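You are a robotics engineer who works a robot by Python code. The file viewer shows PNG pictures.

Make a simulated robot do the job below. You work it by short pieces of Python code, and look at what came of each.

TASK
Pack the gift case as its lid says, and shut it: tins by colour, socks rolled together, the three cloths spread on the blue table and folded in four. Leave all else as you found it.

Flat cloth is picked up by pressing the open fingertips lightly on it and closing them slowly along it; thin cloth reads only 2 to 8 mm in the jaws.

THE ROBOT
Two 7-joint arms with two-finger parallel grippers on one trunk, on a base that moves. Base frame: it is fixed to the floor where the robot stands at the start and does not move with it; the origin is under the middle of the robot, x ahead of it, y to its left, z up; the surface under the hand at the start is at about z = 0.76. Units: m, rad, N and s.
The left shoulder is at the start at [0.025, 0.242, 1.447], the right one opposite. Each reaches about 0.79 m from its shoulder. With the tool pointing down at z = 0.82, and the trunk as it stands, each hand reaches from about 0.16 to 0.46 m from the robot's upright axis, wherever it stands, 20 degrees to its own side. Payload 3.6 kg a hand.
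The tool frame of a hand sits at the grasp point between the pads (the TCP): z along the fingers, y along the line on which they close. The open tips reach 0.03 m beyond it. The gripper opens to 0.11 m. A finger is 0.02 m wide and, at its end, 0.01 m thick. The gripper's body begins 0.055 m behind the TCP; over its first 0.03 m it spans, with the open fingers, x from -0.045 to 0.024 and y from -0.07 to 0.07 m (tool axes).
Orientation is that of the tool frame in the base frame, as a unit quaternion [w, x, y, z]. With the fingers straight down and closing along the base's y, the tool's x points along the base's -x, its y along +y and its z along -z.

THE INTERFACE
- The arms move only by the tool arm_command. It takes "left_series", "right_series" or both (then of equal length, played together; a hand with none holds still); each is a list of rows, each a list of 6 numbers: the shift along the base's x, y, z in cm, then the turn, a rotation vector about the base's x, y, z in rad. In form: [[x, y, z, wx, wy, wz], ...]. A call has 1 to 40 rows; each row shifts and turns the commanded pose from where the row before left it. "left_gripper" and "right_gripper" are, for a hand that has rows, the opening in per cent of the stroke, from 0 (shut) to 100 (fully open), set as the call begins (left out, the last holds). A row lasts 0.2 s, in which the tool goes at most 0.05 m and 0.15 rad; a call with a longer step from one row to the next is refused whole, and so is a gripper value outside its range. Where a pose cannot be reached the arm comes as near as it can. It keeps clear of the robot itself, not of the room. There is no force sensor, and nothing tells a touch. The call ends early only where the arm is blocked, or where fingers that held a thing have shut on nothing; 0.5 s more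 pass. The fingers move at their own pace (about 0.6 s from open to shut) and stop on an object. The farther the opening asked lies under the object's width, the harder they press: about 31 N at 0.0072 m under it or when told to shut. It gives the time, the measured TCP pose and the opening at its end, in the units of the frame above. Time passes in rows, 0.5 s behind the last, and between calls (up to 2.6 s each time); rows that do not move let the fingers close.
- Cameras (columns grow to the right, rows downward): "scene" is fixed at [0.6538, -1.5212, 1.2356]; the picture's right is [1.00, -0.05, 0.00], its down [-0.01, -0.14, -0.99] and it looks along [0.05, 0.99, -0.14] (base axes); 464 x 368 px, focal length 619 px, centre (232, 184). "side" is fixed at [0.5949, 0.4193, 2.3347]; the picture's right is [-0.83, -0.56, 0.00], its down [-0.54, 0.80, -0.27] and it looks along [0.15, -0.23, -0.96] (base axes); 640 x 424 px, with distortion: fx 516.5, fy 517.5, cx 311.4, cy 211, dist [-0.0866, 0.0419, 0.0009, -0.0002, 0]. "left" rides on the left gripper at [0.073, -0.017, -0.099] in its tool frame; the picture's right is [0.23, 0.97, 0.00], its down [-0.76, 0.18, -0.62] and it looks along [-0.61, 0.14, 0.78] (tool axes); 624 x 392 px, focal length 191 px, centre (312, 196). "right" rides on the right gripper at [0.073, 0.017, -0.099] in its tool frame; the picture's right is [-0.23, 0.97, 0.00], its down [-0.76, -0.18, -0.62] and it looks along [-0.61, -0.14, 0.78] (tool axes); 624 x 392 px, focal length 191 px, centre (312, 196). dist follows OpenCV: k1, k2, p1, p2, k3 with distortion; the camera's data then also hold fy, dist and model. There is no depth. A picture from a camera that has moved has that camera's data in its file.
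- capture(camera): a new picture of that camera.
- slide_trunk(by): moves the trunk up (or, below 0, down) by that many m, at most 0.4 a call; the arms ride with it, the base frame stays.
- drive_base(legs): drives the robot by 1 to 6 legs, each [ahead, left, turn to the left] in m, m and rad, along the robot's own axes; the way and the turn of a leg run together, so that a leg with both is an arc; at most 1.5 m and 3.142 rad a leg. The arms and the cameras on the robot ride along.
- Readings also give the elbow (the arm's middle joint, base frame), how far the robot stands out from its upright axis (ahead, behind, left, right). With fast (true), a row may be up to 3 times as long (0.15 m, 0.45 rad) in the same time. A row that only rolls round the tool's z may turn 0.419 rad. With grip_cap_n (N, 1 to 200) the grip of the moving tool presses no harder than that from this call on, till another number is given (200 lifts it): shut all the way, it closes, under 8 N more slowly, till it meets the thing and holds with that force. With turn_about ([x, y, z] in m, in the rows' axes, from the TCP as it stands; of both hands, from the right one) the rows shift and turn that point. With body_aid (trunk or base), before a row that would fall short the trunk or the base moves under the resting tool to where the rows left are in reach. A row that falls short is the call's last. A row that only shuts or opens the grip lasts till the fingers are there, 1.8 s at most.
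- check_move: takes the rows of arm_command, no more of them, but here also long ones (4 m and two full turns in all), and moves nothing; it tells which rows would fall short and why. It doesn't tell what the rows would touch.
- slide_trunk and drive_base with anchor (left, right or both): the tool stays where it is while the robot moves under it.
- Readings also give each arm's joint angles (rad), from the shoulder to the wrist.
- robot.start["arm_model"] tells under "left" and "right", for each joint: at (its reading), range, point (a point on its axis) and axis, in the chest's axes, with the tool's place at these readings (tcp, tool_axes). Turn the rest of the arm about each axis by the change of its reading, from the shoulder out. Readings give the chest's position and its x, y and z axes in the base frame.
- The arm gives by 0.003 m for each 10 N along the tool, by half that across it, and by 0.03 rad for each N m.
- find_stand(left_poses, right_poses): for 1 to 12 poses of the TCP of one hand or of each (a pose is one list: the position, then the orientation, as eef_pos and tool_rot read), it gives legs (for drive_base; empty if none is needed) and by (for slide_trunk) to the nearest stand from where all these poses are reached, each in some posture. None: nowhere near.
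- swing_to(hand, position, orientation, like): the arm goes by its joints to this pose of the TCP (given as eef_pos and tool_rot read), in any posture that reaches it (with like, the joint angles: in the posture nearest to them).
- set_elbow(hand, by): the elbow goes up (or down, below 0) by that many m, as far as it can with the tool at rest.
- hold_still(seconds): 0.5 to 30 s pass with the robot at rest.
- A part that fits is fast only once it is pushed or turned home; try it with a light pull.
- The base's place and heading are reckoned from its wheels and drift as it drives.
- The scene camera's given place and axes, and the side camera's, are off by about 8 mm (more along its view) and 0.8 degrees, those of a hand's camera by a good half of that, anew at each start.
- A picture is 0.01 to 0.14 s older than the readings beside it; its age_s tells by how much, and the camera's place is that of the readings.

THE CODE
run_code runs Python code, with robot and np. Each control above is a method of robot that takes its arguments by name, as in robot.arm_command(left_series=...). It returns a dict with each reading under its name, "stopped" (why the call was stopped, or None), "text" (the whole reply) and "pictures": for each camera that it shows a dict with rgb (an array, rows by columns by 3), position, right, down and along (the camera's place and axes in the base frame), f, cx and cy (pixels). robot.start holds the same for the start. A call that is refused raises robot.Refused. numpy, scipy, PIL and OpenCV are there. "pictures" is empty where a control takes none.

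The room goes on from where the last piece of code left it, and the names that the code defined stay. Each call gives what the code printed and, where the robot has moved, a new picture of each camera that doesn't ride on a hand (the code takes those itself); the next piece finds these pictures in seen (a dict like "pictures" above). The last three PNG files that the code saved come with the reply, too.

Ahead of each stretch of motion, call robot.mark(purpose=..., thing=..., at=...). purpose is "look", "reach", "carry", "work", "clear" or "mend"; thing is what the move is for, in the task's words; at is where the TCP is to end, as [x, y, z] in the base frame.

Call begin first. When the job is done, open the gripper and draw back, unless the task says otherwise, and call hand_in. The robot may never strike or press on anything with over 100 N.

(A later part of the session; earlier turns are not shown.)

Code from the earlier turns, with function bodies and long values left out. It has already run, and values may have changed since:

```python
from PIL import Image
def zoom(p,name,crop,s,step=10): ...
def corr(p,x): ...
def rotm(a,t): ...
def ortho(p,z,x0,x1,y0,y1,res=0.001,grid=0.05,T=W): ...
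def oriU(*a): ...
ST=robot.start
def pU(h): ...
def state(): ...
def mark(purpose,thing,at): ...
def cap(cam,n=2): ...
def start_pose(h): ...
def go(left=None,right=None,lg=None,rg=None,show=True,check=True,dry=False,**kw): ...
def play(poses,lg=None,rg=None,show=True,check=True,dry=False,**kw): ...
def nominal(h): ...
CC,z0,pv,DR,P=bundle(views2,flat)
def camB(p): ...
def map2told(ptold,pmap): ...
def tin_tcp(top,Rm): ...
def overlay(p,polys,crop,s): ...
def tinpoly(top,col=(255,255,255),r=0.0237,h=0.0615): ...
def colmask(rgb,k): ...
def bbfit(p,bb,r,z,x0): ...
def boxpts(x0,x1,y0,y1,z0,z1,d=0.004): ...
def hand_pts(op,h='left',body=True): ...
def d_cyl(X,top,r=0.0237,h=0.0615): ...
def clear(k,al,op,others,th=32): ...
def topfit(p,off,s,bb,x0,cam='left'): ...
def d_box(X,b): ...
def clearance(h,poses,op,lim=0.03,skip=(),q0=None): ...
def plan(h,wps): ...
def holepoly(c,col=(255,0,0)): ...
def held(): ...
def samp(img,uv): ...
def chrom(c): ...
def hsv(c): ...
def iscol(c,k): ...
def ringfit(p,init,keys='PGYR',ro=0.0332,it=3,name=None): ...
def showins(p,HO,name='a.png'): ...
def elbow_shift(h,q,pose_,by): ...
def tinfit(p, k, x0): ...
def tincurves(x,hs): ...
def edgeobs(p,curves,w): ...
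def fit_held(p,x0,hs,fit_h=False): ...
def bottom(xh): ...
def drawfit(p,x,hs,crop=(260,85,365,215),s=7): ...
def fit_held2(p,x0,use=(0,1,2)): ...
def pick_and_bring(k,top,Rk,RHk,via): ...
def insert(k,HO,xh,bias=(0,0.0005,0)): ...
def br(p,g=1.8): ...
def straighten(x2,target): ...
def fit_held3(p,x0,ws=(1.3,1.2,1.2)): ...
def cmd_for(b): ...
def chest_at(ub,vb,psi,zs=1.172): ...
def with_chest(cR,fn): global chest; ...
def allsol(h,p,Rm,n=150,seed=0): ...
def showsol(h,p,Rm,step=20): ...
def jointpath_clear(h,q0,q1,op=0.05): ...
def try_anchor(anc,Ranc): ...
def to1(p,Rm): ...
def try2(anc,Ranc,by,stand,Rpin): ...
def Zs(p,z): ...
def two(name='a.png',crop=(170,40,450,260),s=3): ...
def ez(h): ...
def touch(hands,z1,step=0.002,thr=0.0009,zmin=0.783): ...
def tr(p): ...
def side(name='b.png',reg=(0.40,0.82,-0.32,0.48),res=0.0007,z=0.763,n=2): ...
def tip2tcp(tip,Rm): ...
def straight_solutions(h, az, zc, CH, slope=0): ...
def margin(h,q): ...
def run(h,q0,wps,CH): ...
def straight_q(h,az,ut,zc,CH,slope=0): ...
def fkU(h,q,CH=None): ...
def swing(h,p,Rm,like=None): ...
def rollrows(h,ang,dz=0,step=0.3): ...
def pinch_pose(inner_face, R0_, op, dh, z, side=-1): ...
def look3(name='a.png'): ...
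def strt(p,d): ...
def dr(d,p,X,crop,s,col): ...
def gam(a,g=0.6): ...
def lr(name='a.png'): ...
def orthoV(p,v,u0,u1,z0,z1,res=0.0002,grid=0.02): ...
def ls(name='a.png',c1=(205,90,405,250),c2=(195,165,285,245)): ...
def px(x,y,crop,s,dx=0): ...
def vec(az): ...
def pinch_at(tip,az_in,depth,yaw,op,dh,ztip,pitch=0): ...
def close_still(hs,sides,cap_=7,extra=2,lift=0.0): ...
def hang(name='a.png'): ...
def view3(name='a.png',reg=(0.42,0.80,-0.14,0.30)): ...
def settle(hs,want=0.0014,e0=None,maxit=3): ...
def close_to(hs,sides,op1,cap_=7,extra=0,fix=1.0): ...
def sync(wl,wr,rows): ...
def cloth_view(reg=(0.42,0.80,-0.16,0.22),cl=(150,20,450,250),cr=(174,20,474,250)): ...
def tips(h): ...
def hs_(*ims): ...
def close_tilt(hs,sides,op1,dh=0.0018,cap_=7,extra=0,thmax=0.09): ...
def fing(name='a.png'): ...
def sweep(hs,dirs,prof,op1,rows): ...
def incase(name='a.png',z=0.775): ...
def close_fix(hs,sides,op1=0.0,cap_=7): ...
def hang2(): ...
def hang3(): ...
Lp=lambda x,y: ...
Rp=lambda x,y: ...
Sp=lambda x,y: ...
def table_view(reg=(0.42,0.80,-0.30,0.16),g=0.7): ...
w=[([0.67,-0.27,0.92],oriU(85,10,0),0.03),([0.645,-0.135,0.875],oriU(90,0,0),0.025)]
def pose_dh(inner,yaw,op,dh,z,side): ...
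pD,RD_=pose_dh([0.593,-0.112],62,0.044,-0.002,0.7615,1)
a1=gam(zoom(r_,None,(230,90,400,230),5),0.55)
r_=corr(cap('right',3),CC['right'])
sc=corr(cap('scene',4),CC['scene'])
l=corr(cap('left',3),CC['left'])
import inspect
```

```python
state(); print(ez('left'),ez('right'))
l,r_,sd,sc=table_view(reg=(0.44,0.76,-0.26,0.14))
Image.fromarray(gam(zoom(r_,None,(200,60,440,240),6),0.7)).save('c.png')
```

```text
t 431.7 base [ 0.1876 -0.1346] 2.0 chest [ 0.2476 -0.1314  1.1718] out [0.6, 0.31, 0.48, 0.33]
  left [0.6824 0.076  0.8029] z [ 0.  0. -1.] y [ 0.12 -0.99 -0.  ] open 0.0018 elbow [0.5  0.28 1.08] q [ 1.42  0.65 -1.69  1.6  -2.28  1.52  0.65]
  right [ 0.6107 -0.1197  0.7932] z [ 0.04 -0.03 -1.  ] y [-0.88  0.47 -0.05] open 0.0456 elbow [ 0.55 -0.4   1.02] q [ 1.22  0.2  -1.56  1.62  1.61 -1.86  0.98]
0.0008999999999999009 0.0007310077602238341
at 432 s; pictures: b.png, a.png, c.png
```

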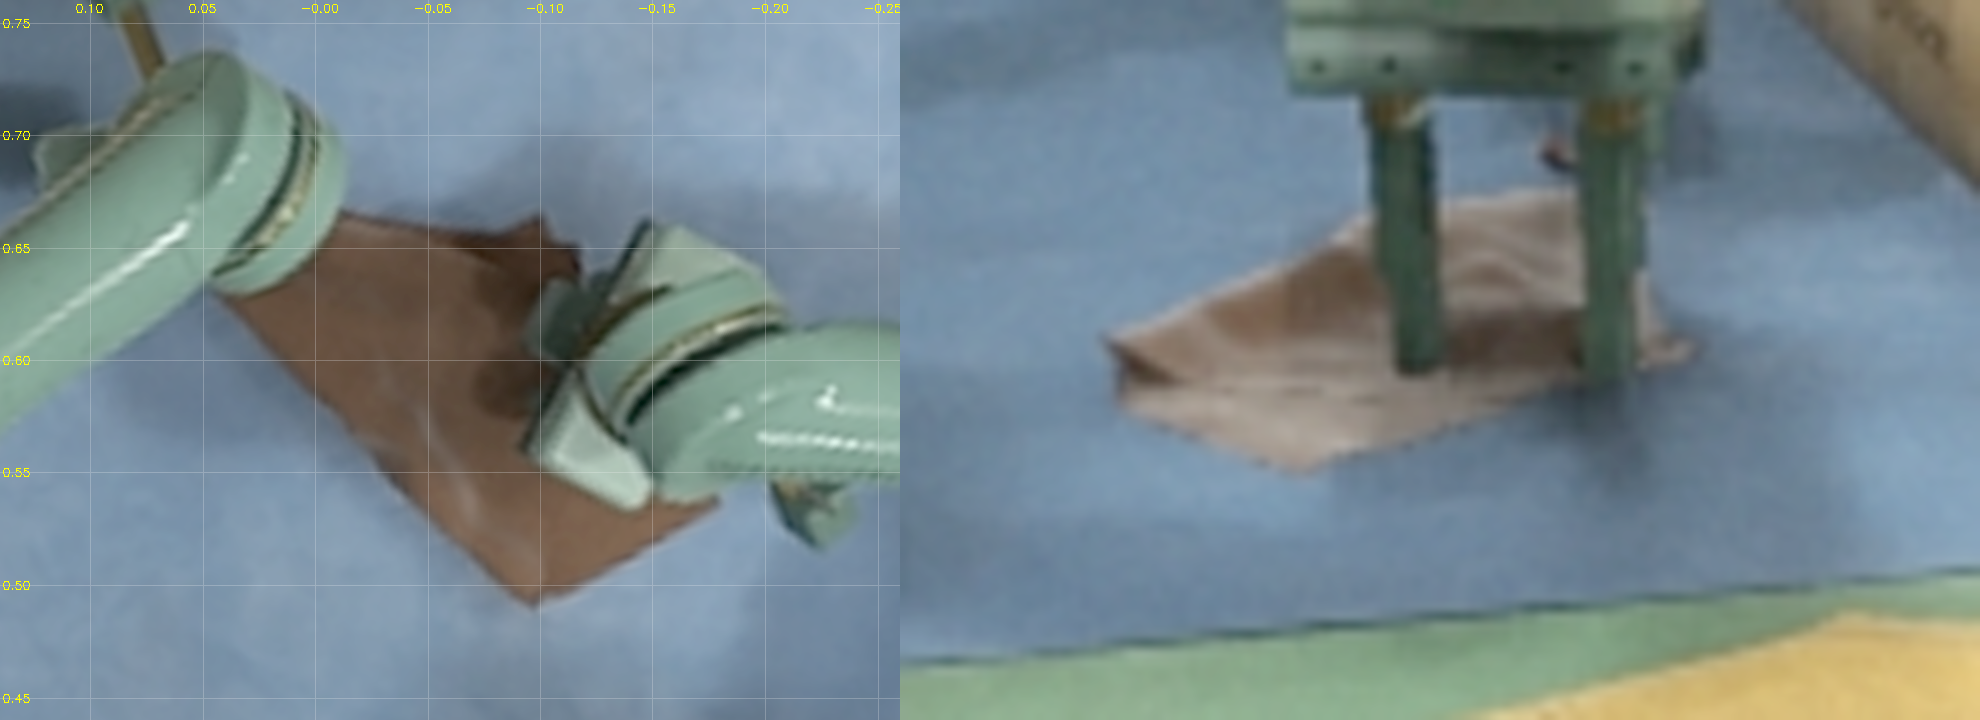

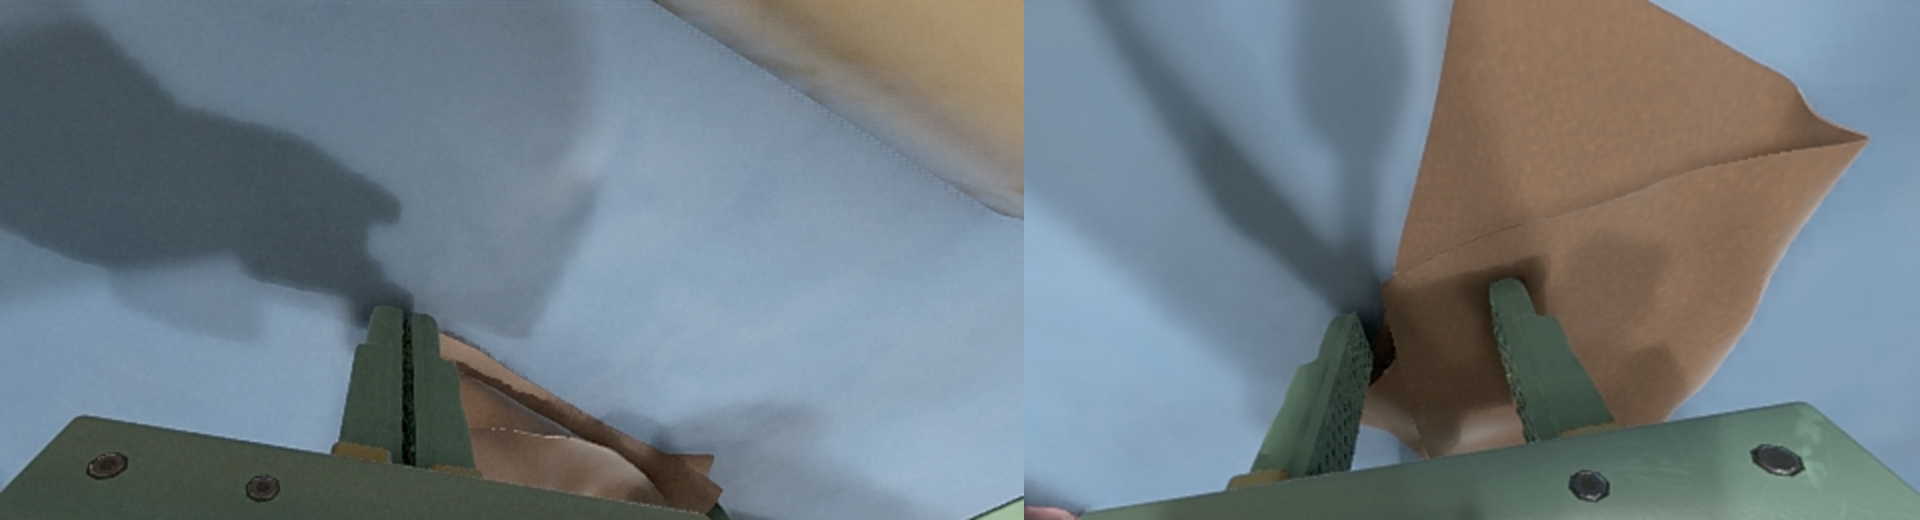

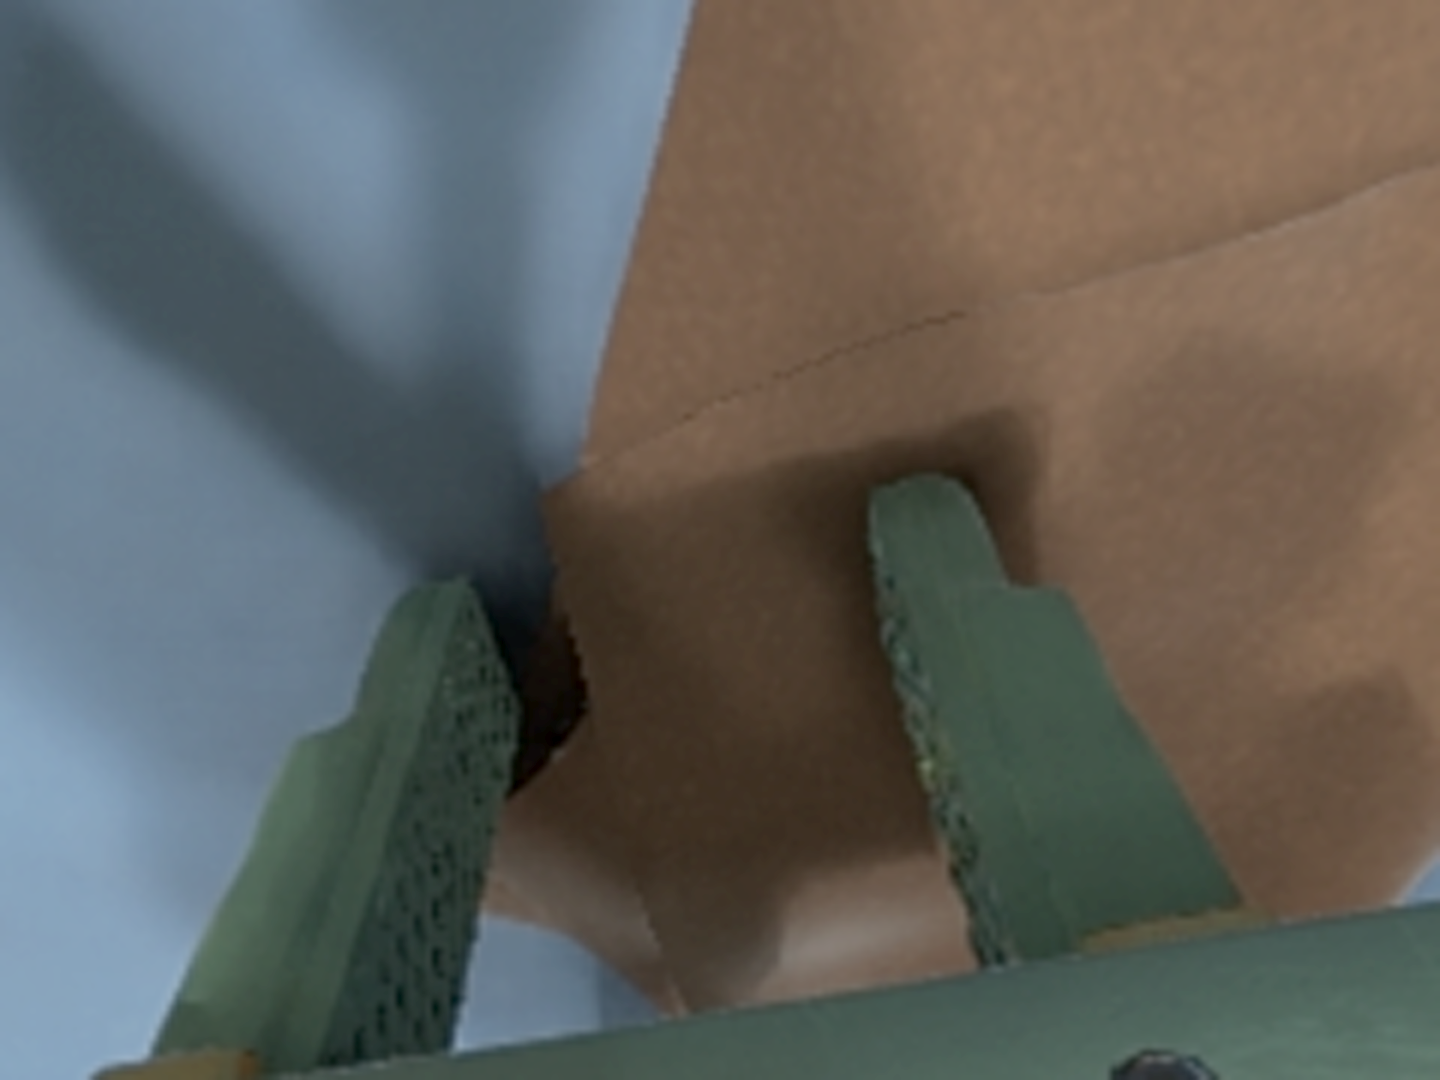

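```python
mark('reach','brown cloth',pU('right'))
close_fix(['right'],{'right':1},0.030)
r_=corr(cap('right',2),CC['right']); sc=corr(cap('scene',3),CC['scene'])
hs_(gam(zoom(r_,None,(220,80,400,240),5),0.6),gam(zoom(sc,None,(135,240,215,295),12),0.7)).save('c.png')
```

```text
right err mm [-0.7  2.2  0.6] rot [-0.008  0.003  0.001]
t 433.4 base [ 0.1876 -0.1346] 2.0 chest [ 0.2476 -0.1314  1.1715] out [0.6, 0.31, 0.48, 0.33]
  left [0.6823 0.0759 0.8027] z [ 0.  0. -1.] y [ 0.12 -0.99 -0.  ] open 0.0018 elbow [0.5  0.28 1.08] q [ 1.42  0.65 -1.69  1.6  -2.28  1.52  0.65]
  right [ 0.6036 -0.1158  0.7927] z [ 0.04 -0.03 -1.  ] y [-0.88  0.47 -0.05] open 0.0276 elbow [ 0.55 -0.39  1.01] q [ 1.2   0.19 -1.55  1.63  1.61 -1.88  1.  ]
at 433 s; pictures: scene, side, c.png
```

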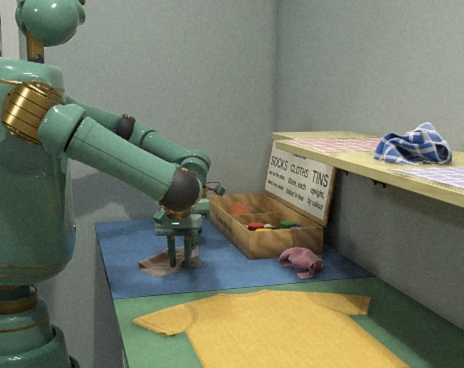

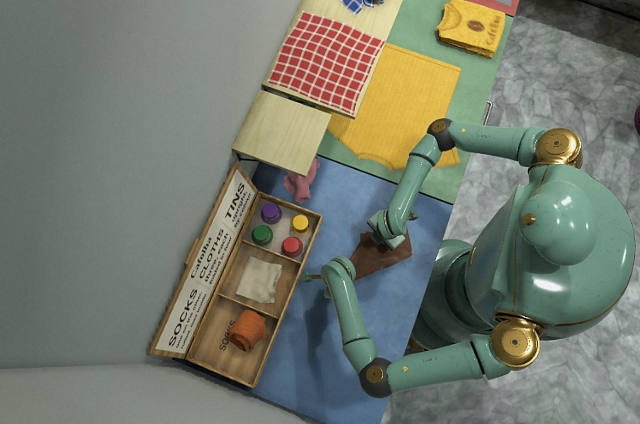

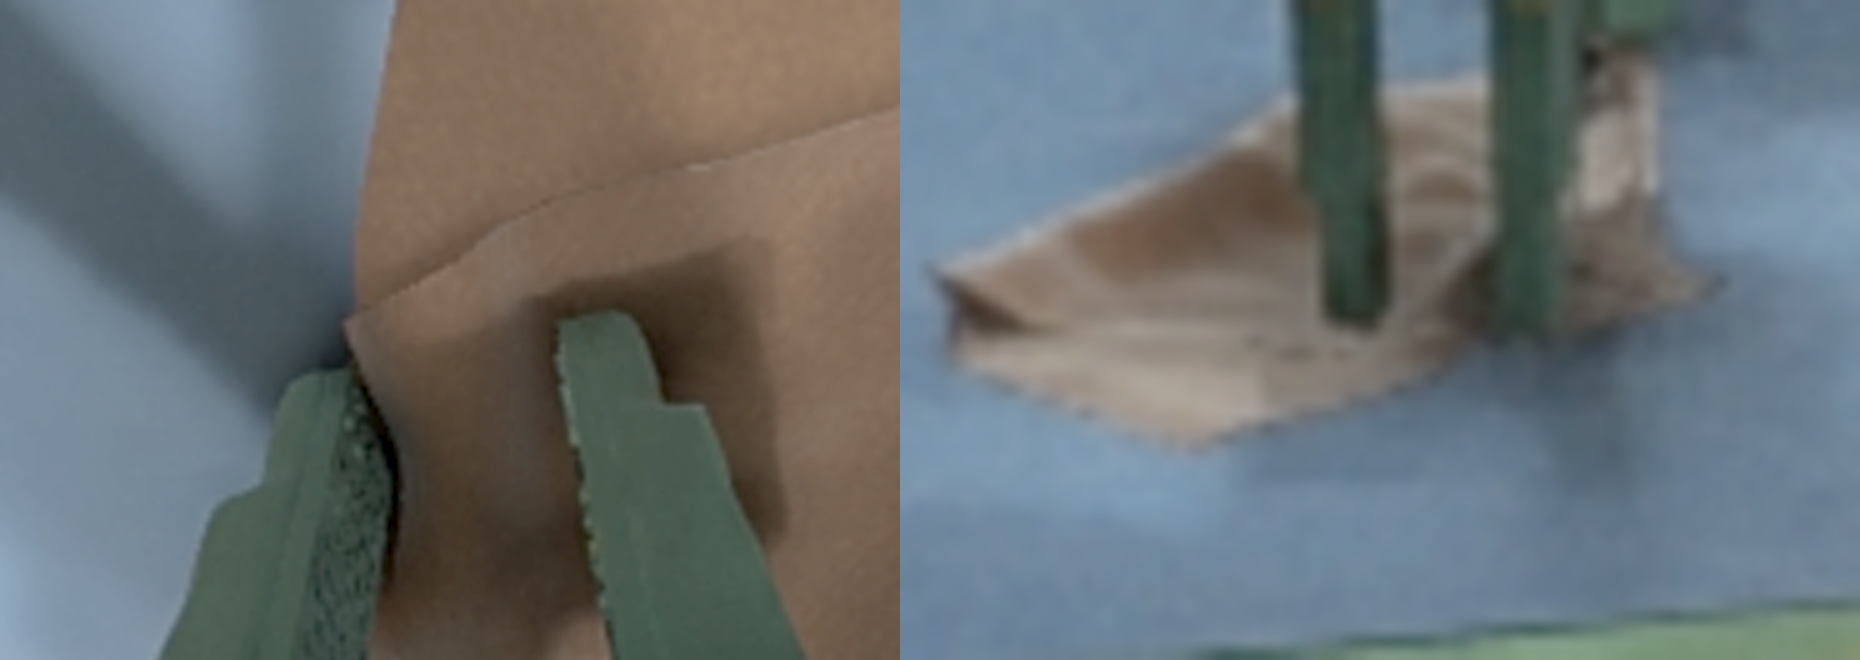

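```python
r2=corr(cap('right',4),CC['right']); sc2=corr(cap('scene',8),CC['scene'])
Image.fromarray(gam(zoom(r2,None,(260,90,360,200),12),0.5)).save('a.png')
Image.fromarray(gam(zoom(sc2,None,(160,250,210,285),28),0.6)).save('b.png')
Image.fromarray(gam(zoom(r2,None,(212,0,462,230),4),0.7)).save('c.png')
```

```text
at 433 s; pictures: a.png, b.png, c.png
```

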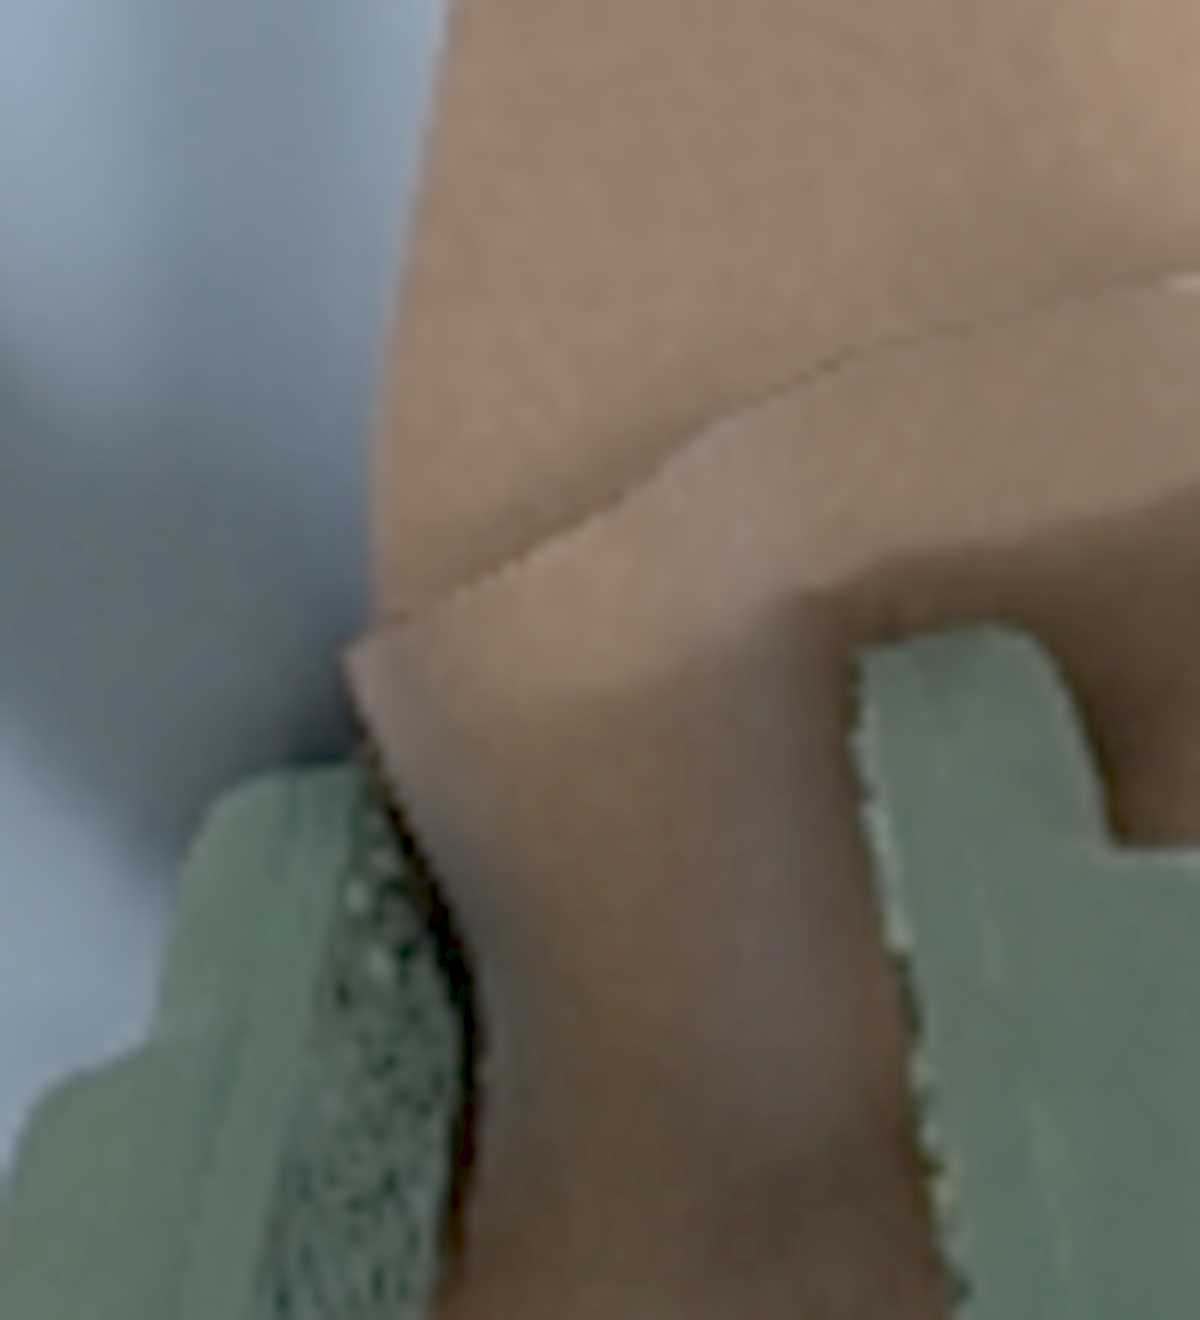

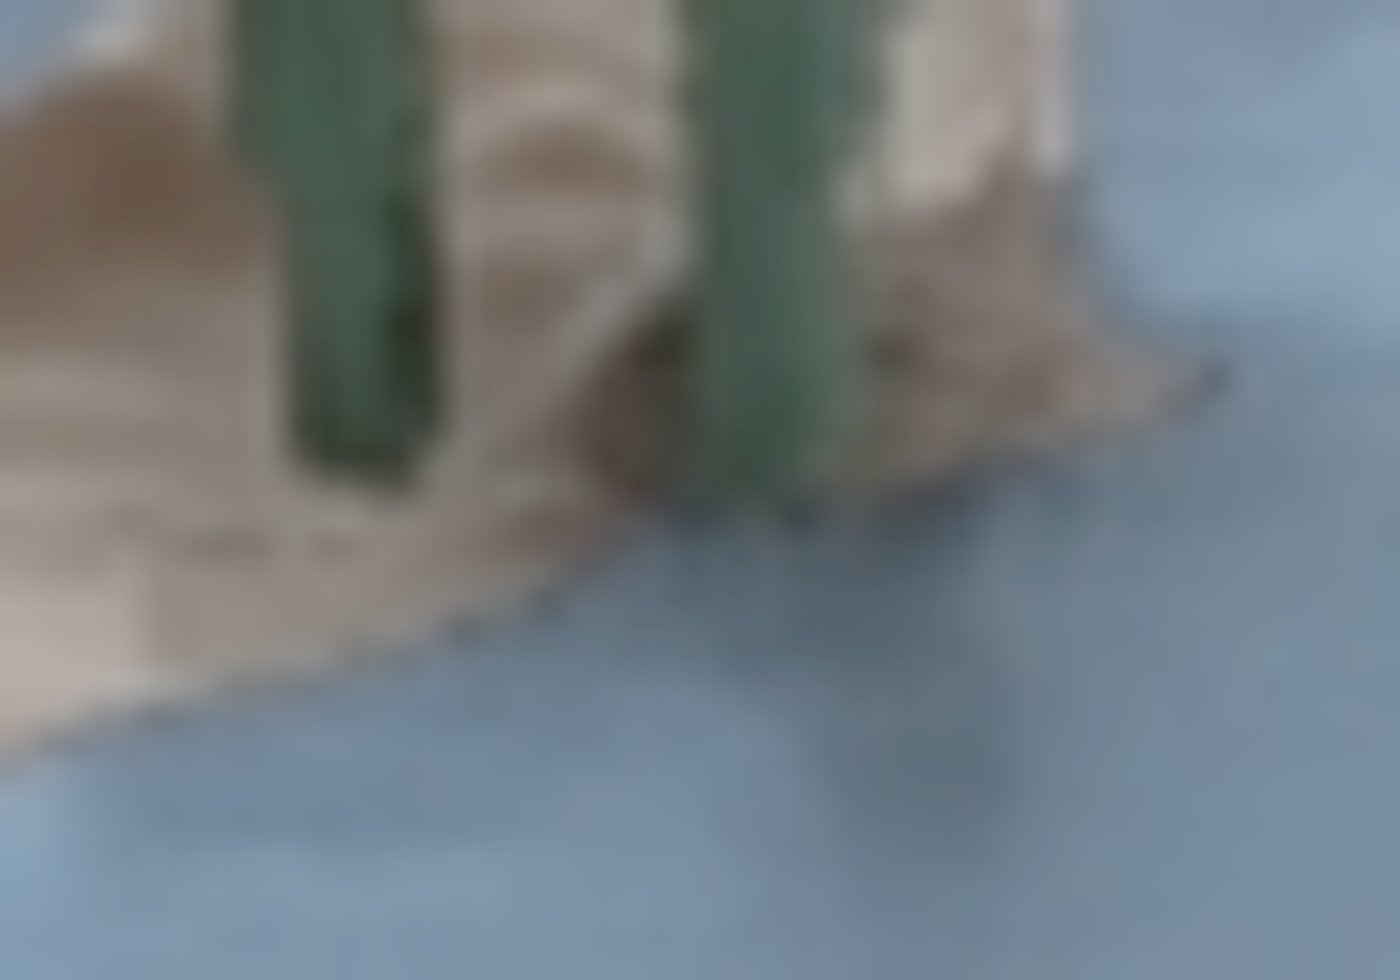

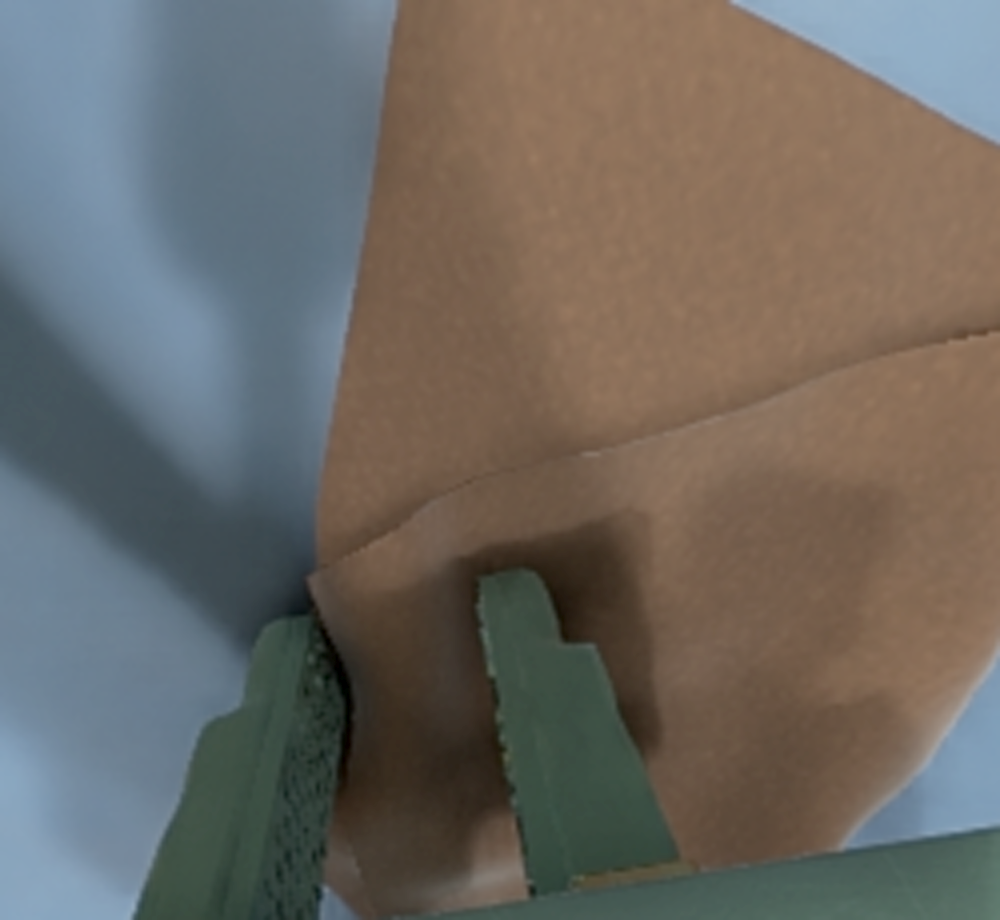

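```python
p,Rm=start_pose('right'); op0=ST['right_opening']; I=p+Rm@np.array([0,0.030/2,0.03])
P=[]
for i in range(1,4):
    R1=Rm@rotm([1,0,0],0.11*i/3); P.append((I-R1@np.array([0,0.030/2,0.03]),R1))
print([ (pp+RR@np.array([0,-0.015,0.03])).round(4) for pp,RR in [(p,Rm)]+P], I)
play({'right':P},check=False)
r2=corr(cap('right',4),CC['right']); sc2=corr(cap('scene',8),CC['scene'])
Image.fromarray(gam(zoom(sc2,None,(160,250,210,285),28),0.6)).save('b.png')
Image.fromarray(gam(zoom(r2,None,(212,0,462,230),4),0.7)).save('c.png')
```

```text
[array([ 0.6188, -0.1257,  0.7628]), array([ 0.6187, -0.1257,  0.7639]), array([ 0.6186, -0.1256,  0.765 ]), array([ 0.6185, -0.1255,  0.7661])] [ 0.5923 -0.1116  0.7615]
right err mm [-1.   2.3  1.6] rot [-0.006 -0.003  0.002]
t 434.6 base [ 0.1876 -0.1346] 2.0 chest [ 0.2475 -0.1314  1.1716] out [0.6, 0.31, 0.48, 0.32]
  left [0.6823 0.0759 0.803 ] z [ 0.  0. -1.] y [ 0.12 -0.99 -0.  ] open 0.0018 elbow [0.5  0.28 1.08] q [ 1.42  0.65 -1.69  1.6  -2.28  1.52  0.65]
  right [ 0.6003 -0.1141  0.795 ] z [ 0.14 -0.08 -0.99] y [-0.87  0.46 -0.16] open 0.0306 elbow [ 0.55 -0.39  1.01] q [ 1.22  0.17 -1.61  1.68  1.54 -1.93  1.12]
at 435 s; pictures: scene, side, b.png, c.png
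```

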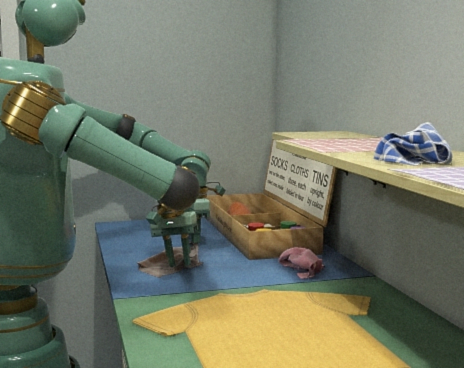

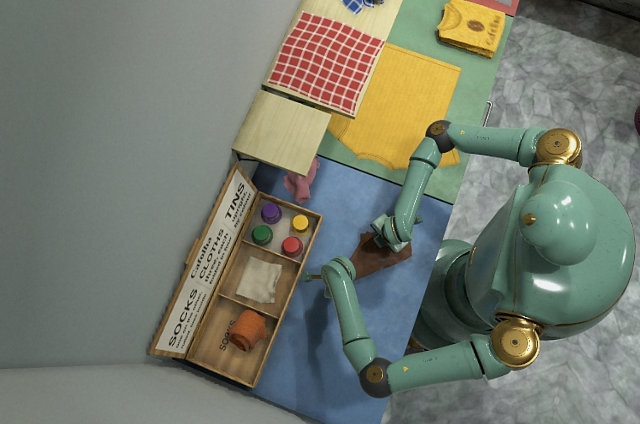

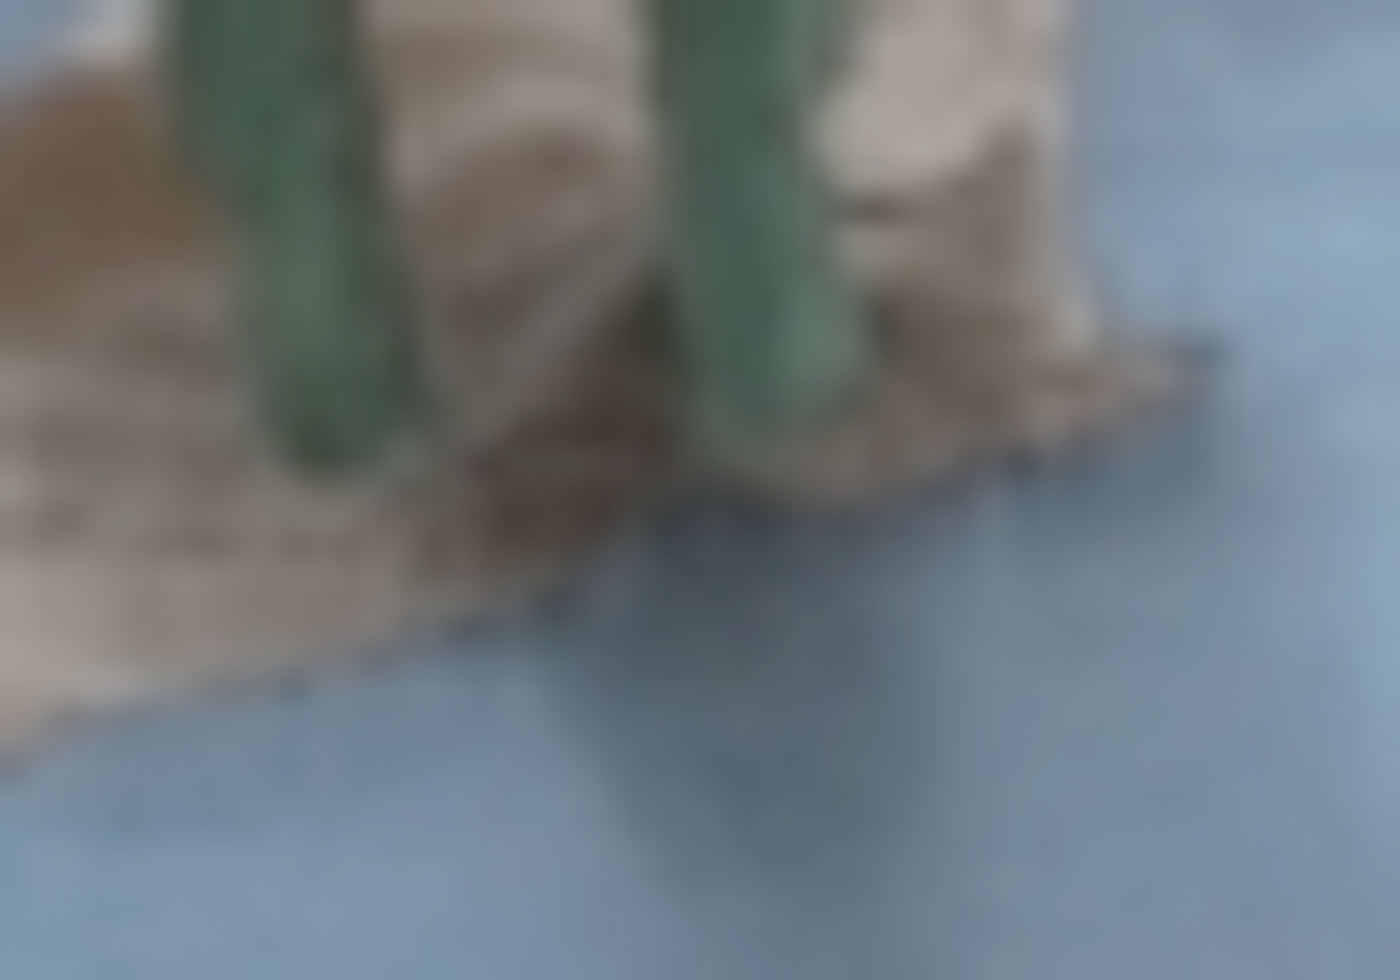

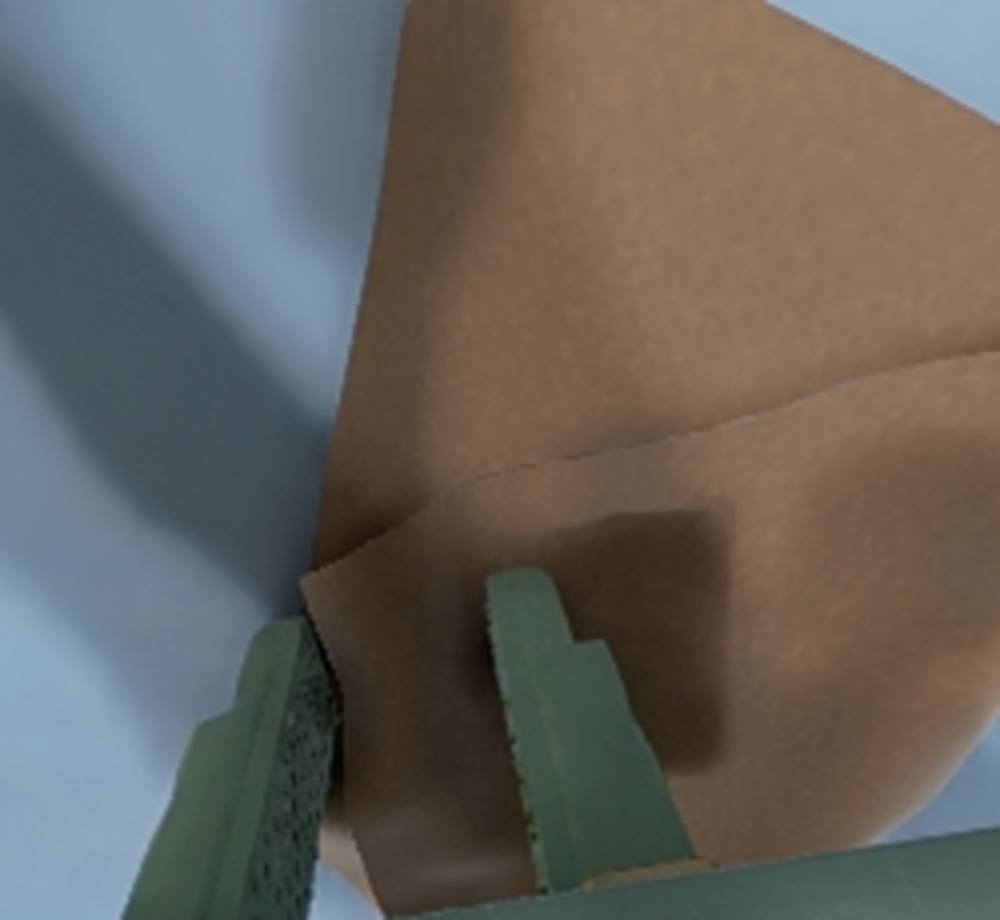

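```python
p,Rm=start_pose('right'); I=p+Rm@np.array([0,0.030/2,0.03]); th0=np.arcsin(-Rm[2,1]); print(th0,I)
P=[]
for i in range(1,6):
    op=max(0.0306-0.00264*i,0.018); th=np.arcsin(0.005/op); R1=Rm@rotm([1,0,0],th-th0); P.append((I-R1@np.array([0,op/2,0.03]),R1))
play({'right':P},rg=0.018,check=False,grip_cap_n=7)
r2=corr(cap('right',4),CC['right']); sc2=corr(cap('scene',8),CC['scene'])
Image.fromarray(gam(zoom(sc2,None,(155,250,205,285),28),0.6)).save('b.png')
Image.fromarray(gam(zoom(r2,None,(212,0,462,230),4),0.6)).save('c.png')
```

```text
0.15547021241699716 [ 0.5923 -0.1116  0.7615]
right err mm [-0.5  1.6  2.8] rot [-0.006 -0.003 -0.   ]
t 436.1 base [ 0.1876 -0.1346] 2.0 chest [ 0.2474 -0.1315  1.1716] out [0.6, 0.31, 0.48, 0.31]
  left [0.6822 0.0758 0.8029] z [ 0.  0. -1.] y [ 0.12 -0.99 -0.  ] open 0.0018 elbow [0.5  0.28 1.08] q [ 1.42  0.65 -1.69  1.6  -2.28  1.52  0.65]
  right [ 0.592  -0.1101  0.7956] z [ 0.25 -0.14 -0.96] y [-0.85  0.45 -0.28] open 0.018 elbow [ 0.55 -0.37  1.02] q [ 1.24  0.12 -1.69  1.71  1.5  -2.02  1.27]
at 436 s; pictures: scene, side, b.png, c.png
```

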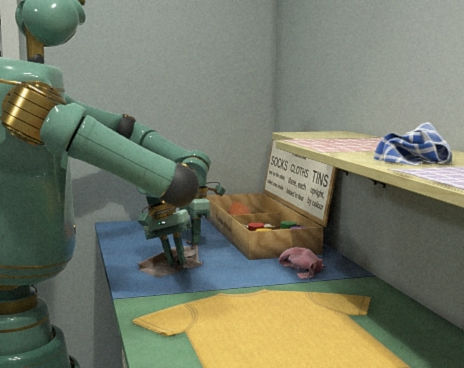

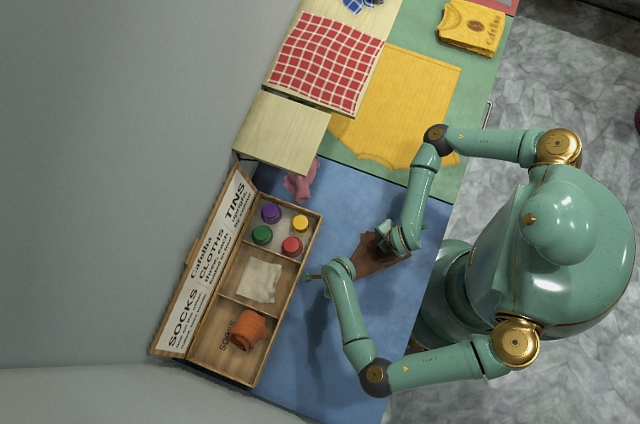

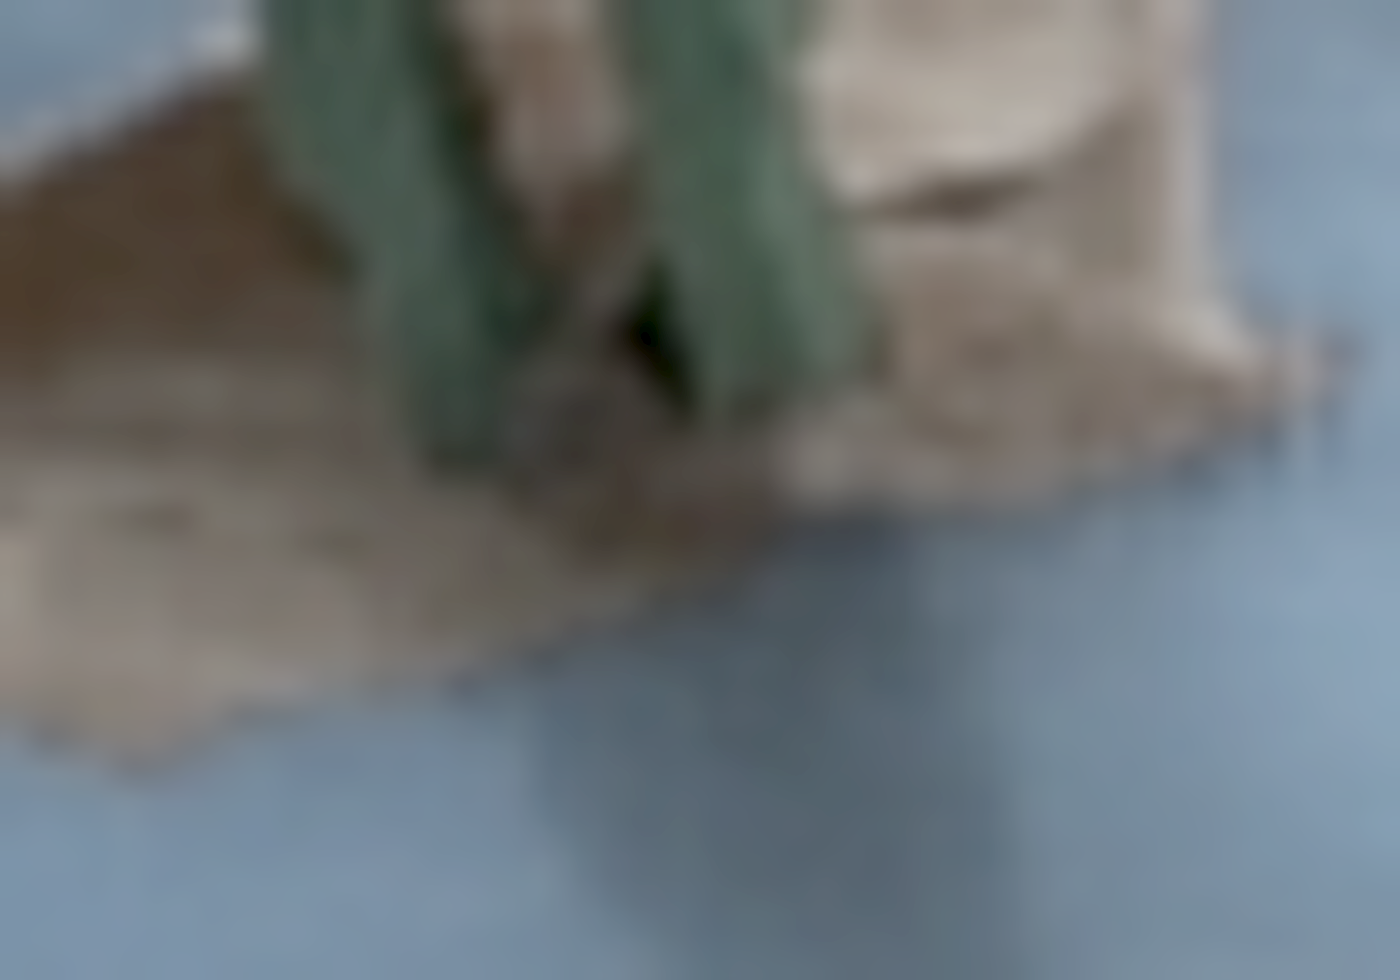

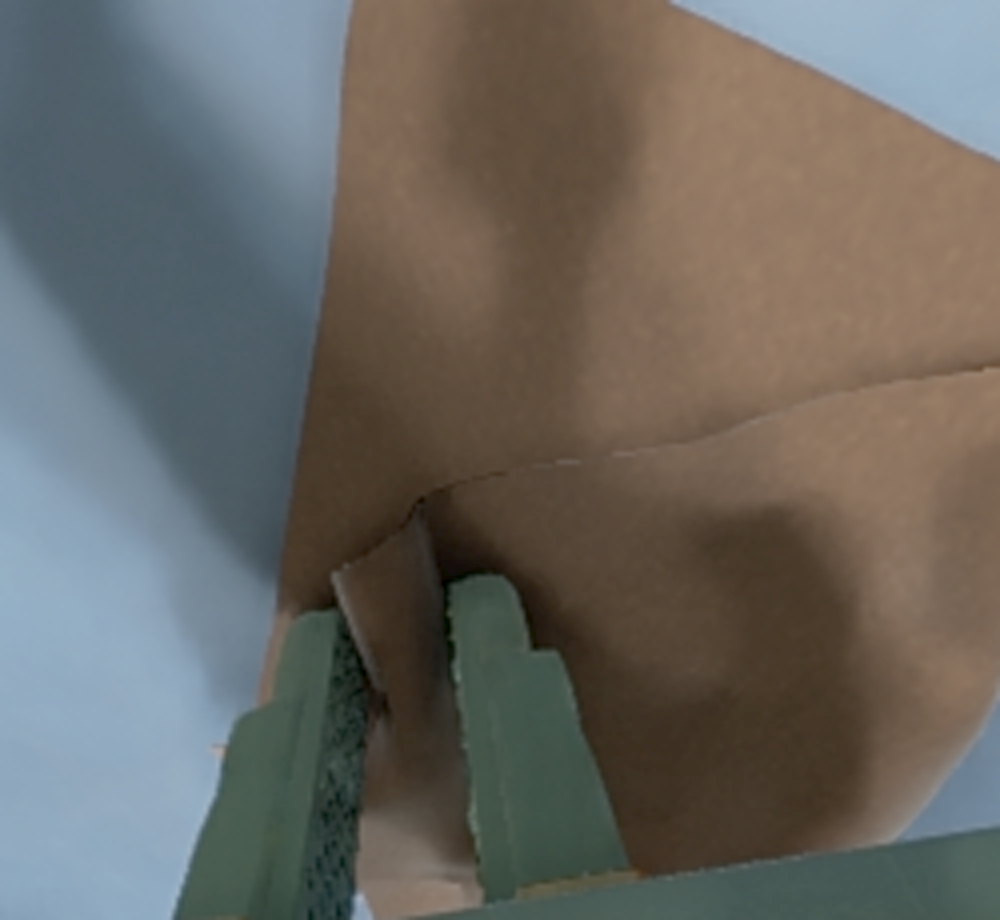

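```python
p,Rm=start_pose('right'); I=p+Rm@np.array([0,0.018/2,0.03]); s_=-Rm[2,1]
P=[]
for i in range(1,9):
    op=max(0.018-0.00264*i,0.003); Ii=I+[0,0,(0.018-op)*s_*0.75]; P.append((Ii-Rm@np.array([0,op/2,0.03]),Rm))
play({'right':P},rg=0.0,check=False,grip_cap_n=7)
r2=corr(cap('right',4),CC['right']); sc2=corr(cap('scene',8),CC['scene'])
Image.fromarray(gam(zoom(sc2,None,(155,250,205,285),28),0.6)).save('b.png')
Image.fromarray(gam(zoom(r2,None,(212,0,462,230),4),0.6)).save('c.png')
```

```text
right err mm [-0.5  1.8  1.2] rot [-0.005 -0.005  0.003]
t 437.7 base [ 0.1876 -0.1346] 2.0 chest [ 0.2476 -0.1313  1.1715] out [0.6, 0.31, 0.48, 0.31]
  left [0.6823 0.076  0.803 ] z [ 0.  0. -1.] y [ 0.12 -0.99 -0.  ] open 0.0018 elbow [0.5  0.28 1.08] q [ 1.42  0.65 -1.69  1.6  -2.28  1.52  0.65]
  right [ 0.5857 -0.1066  0.795 ] z [ 0.25 -0.13 -0.96] y [-0.85  0.45 -0.28] open 0.0021 elbow [ 0.55 -0.37  1.02] q [ 1.24  0.11 -1.7   1.72  1.5  -2.03  1.29]
at 438 s; pictures: scene, side, b.png, c.png
```

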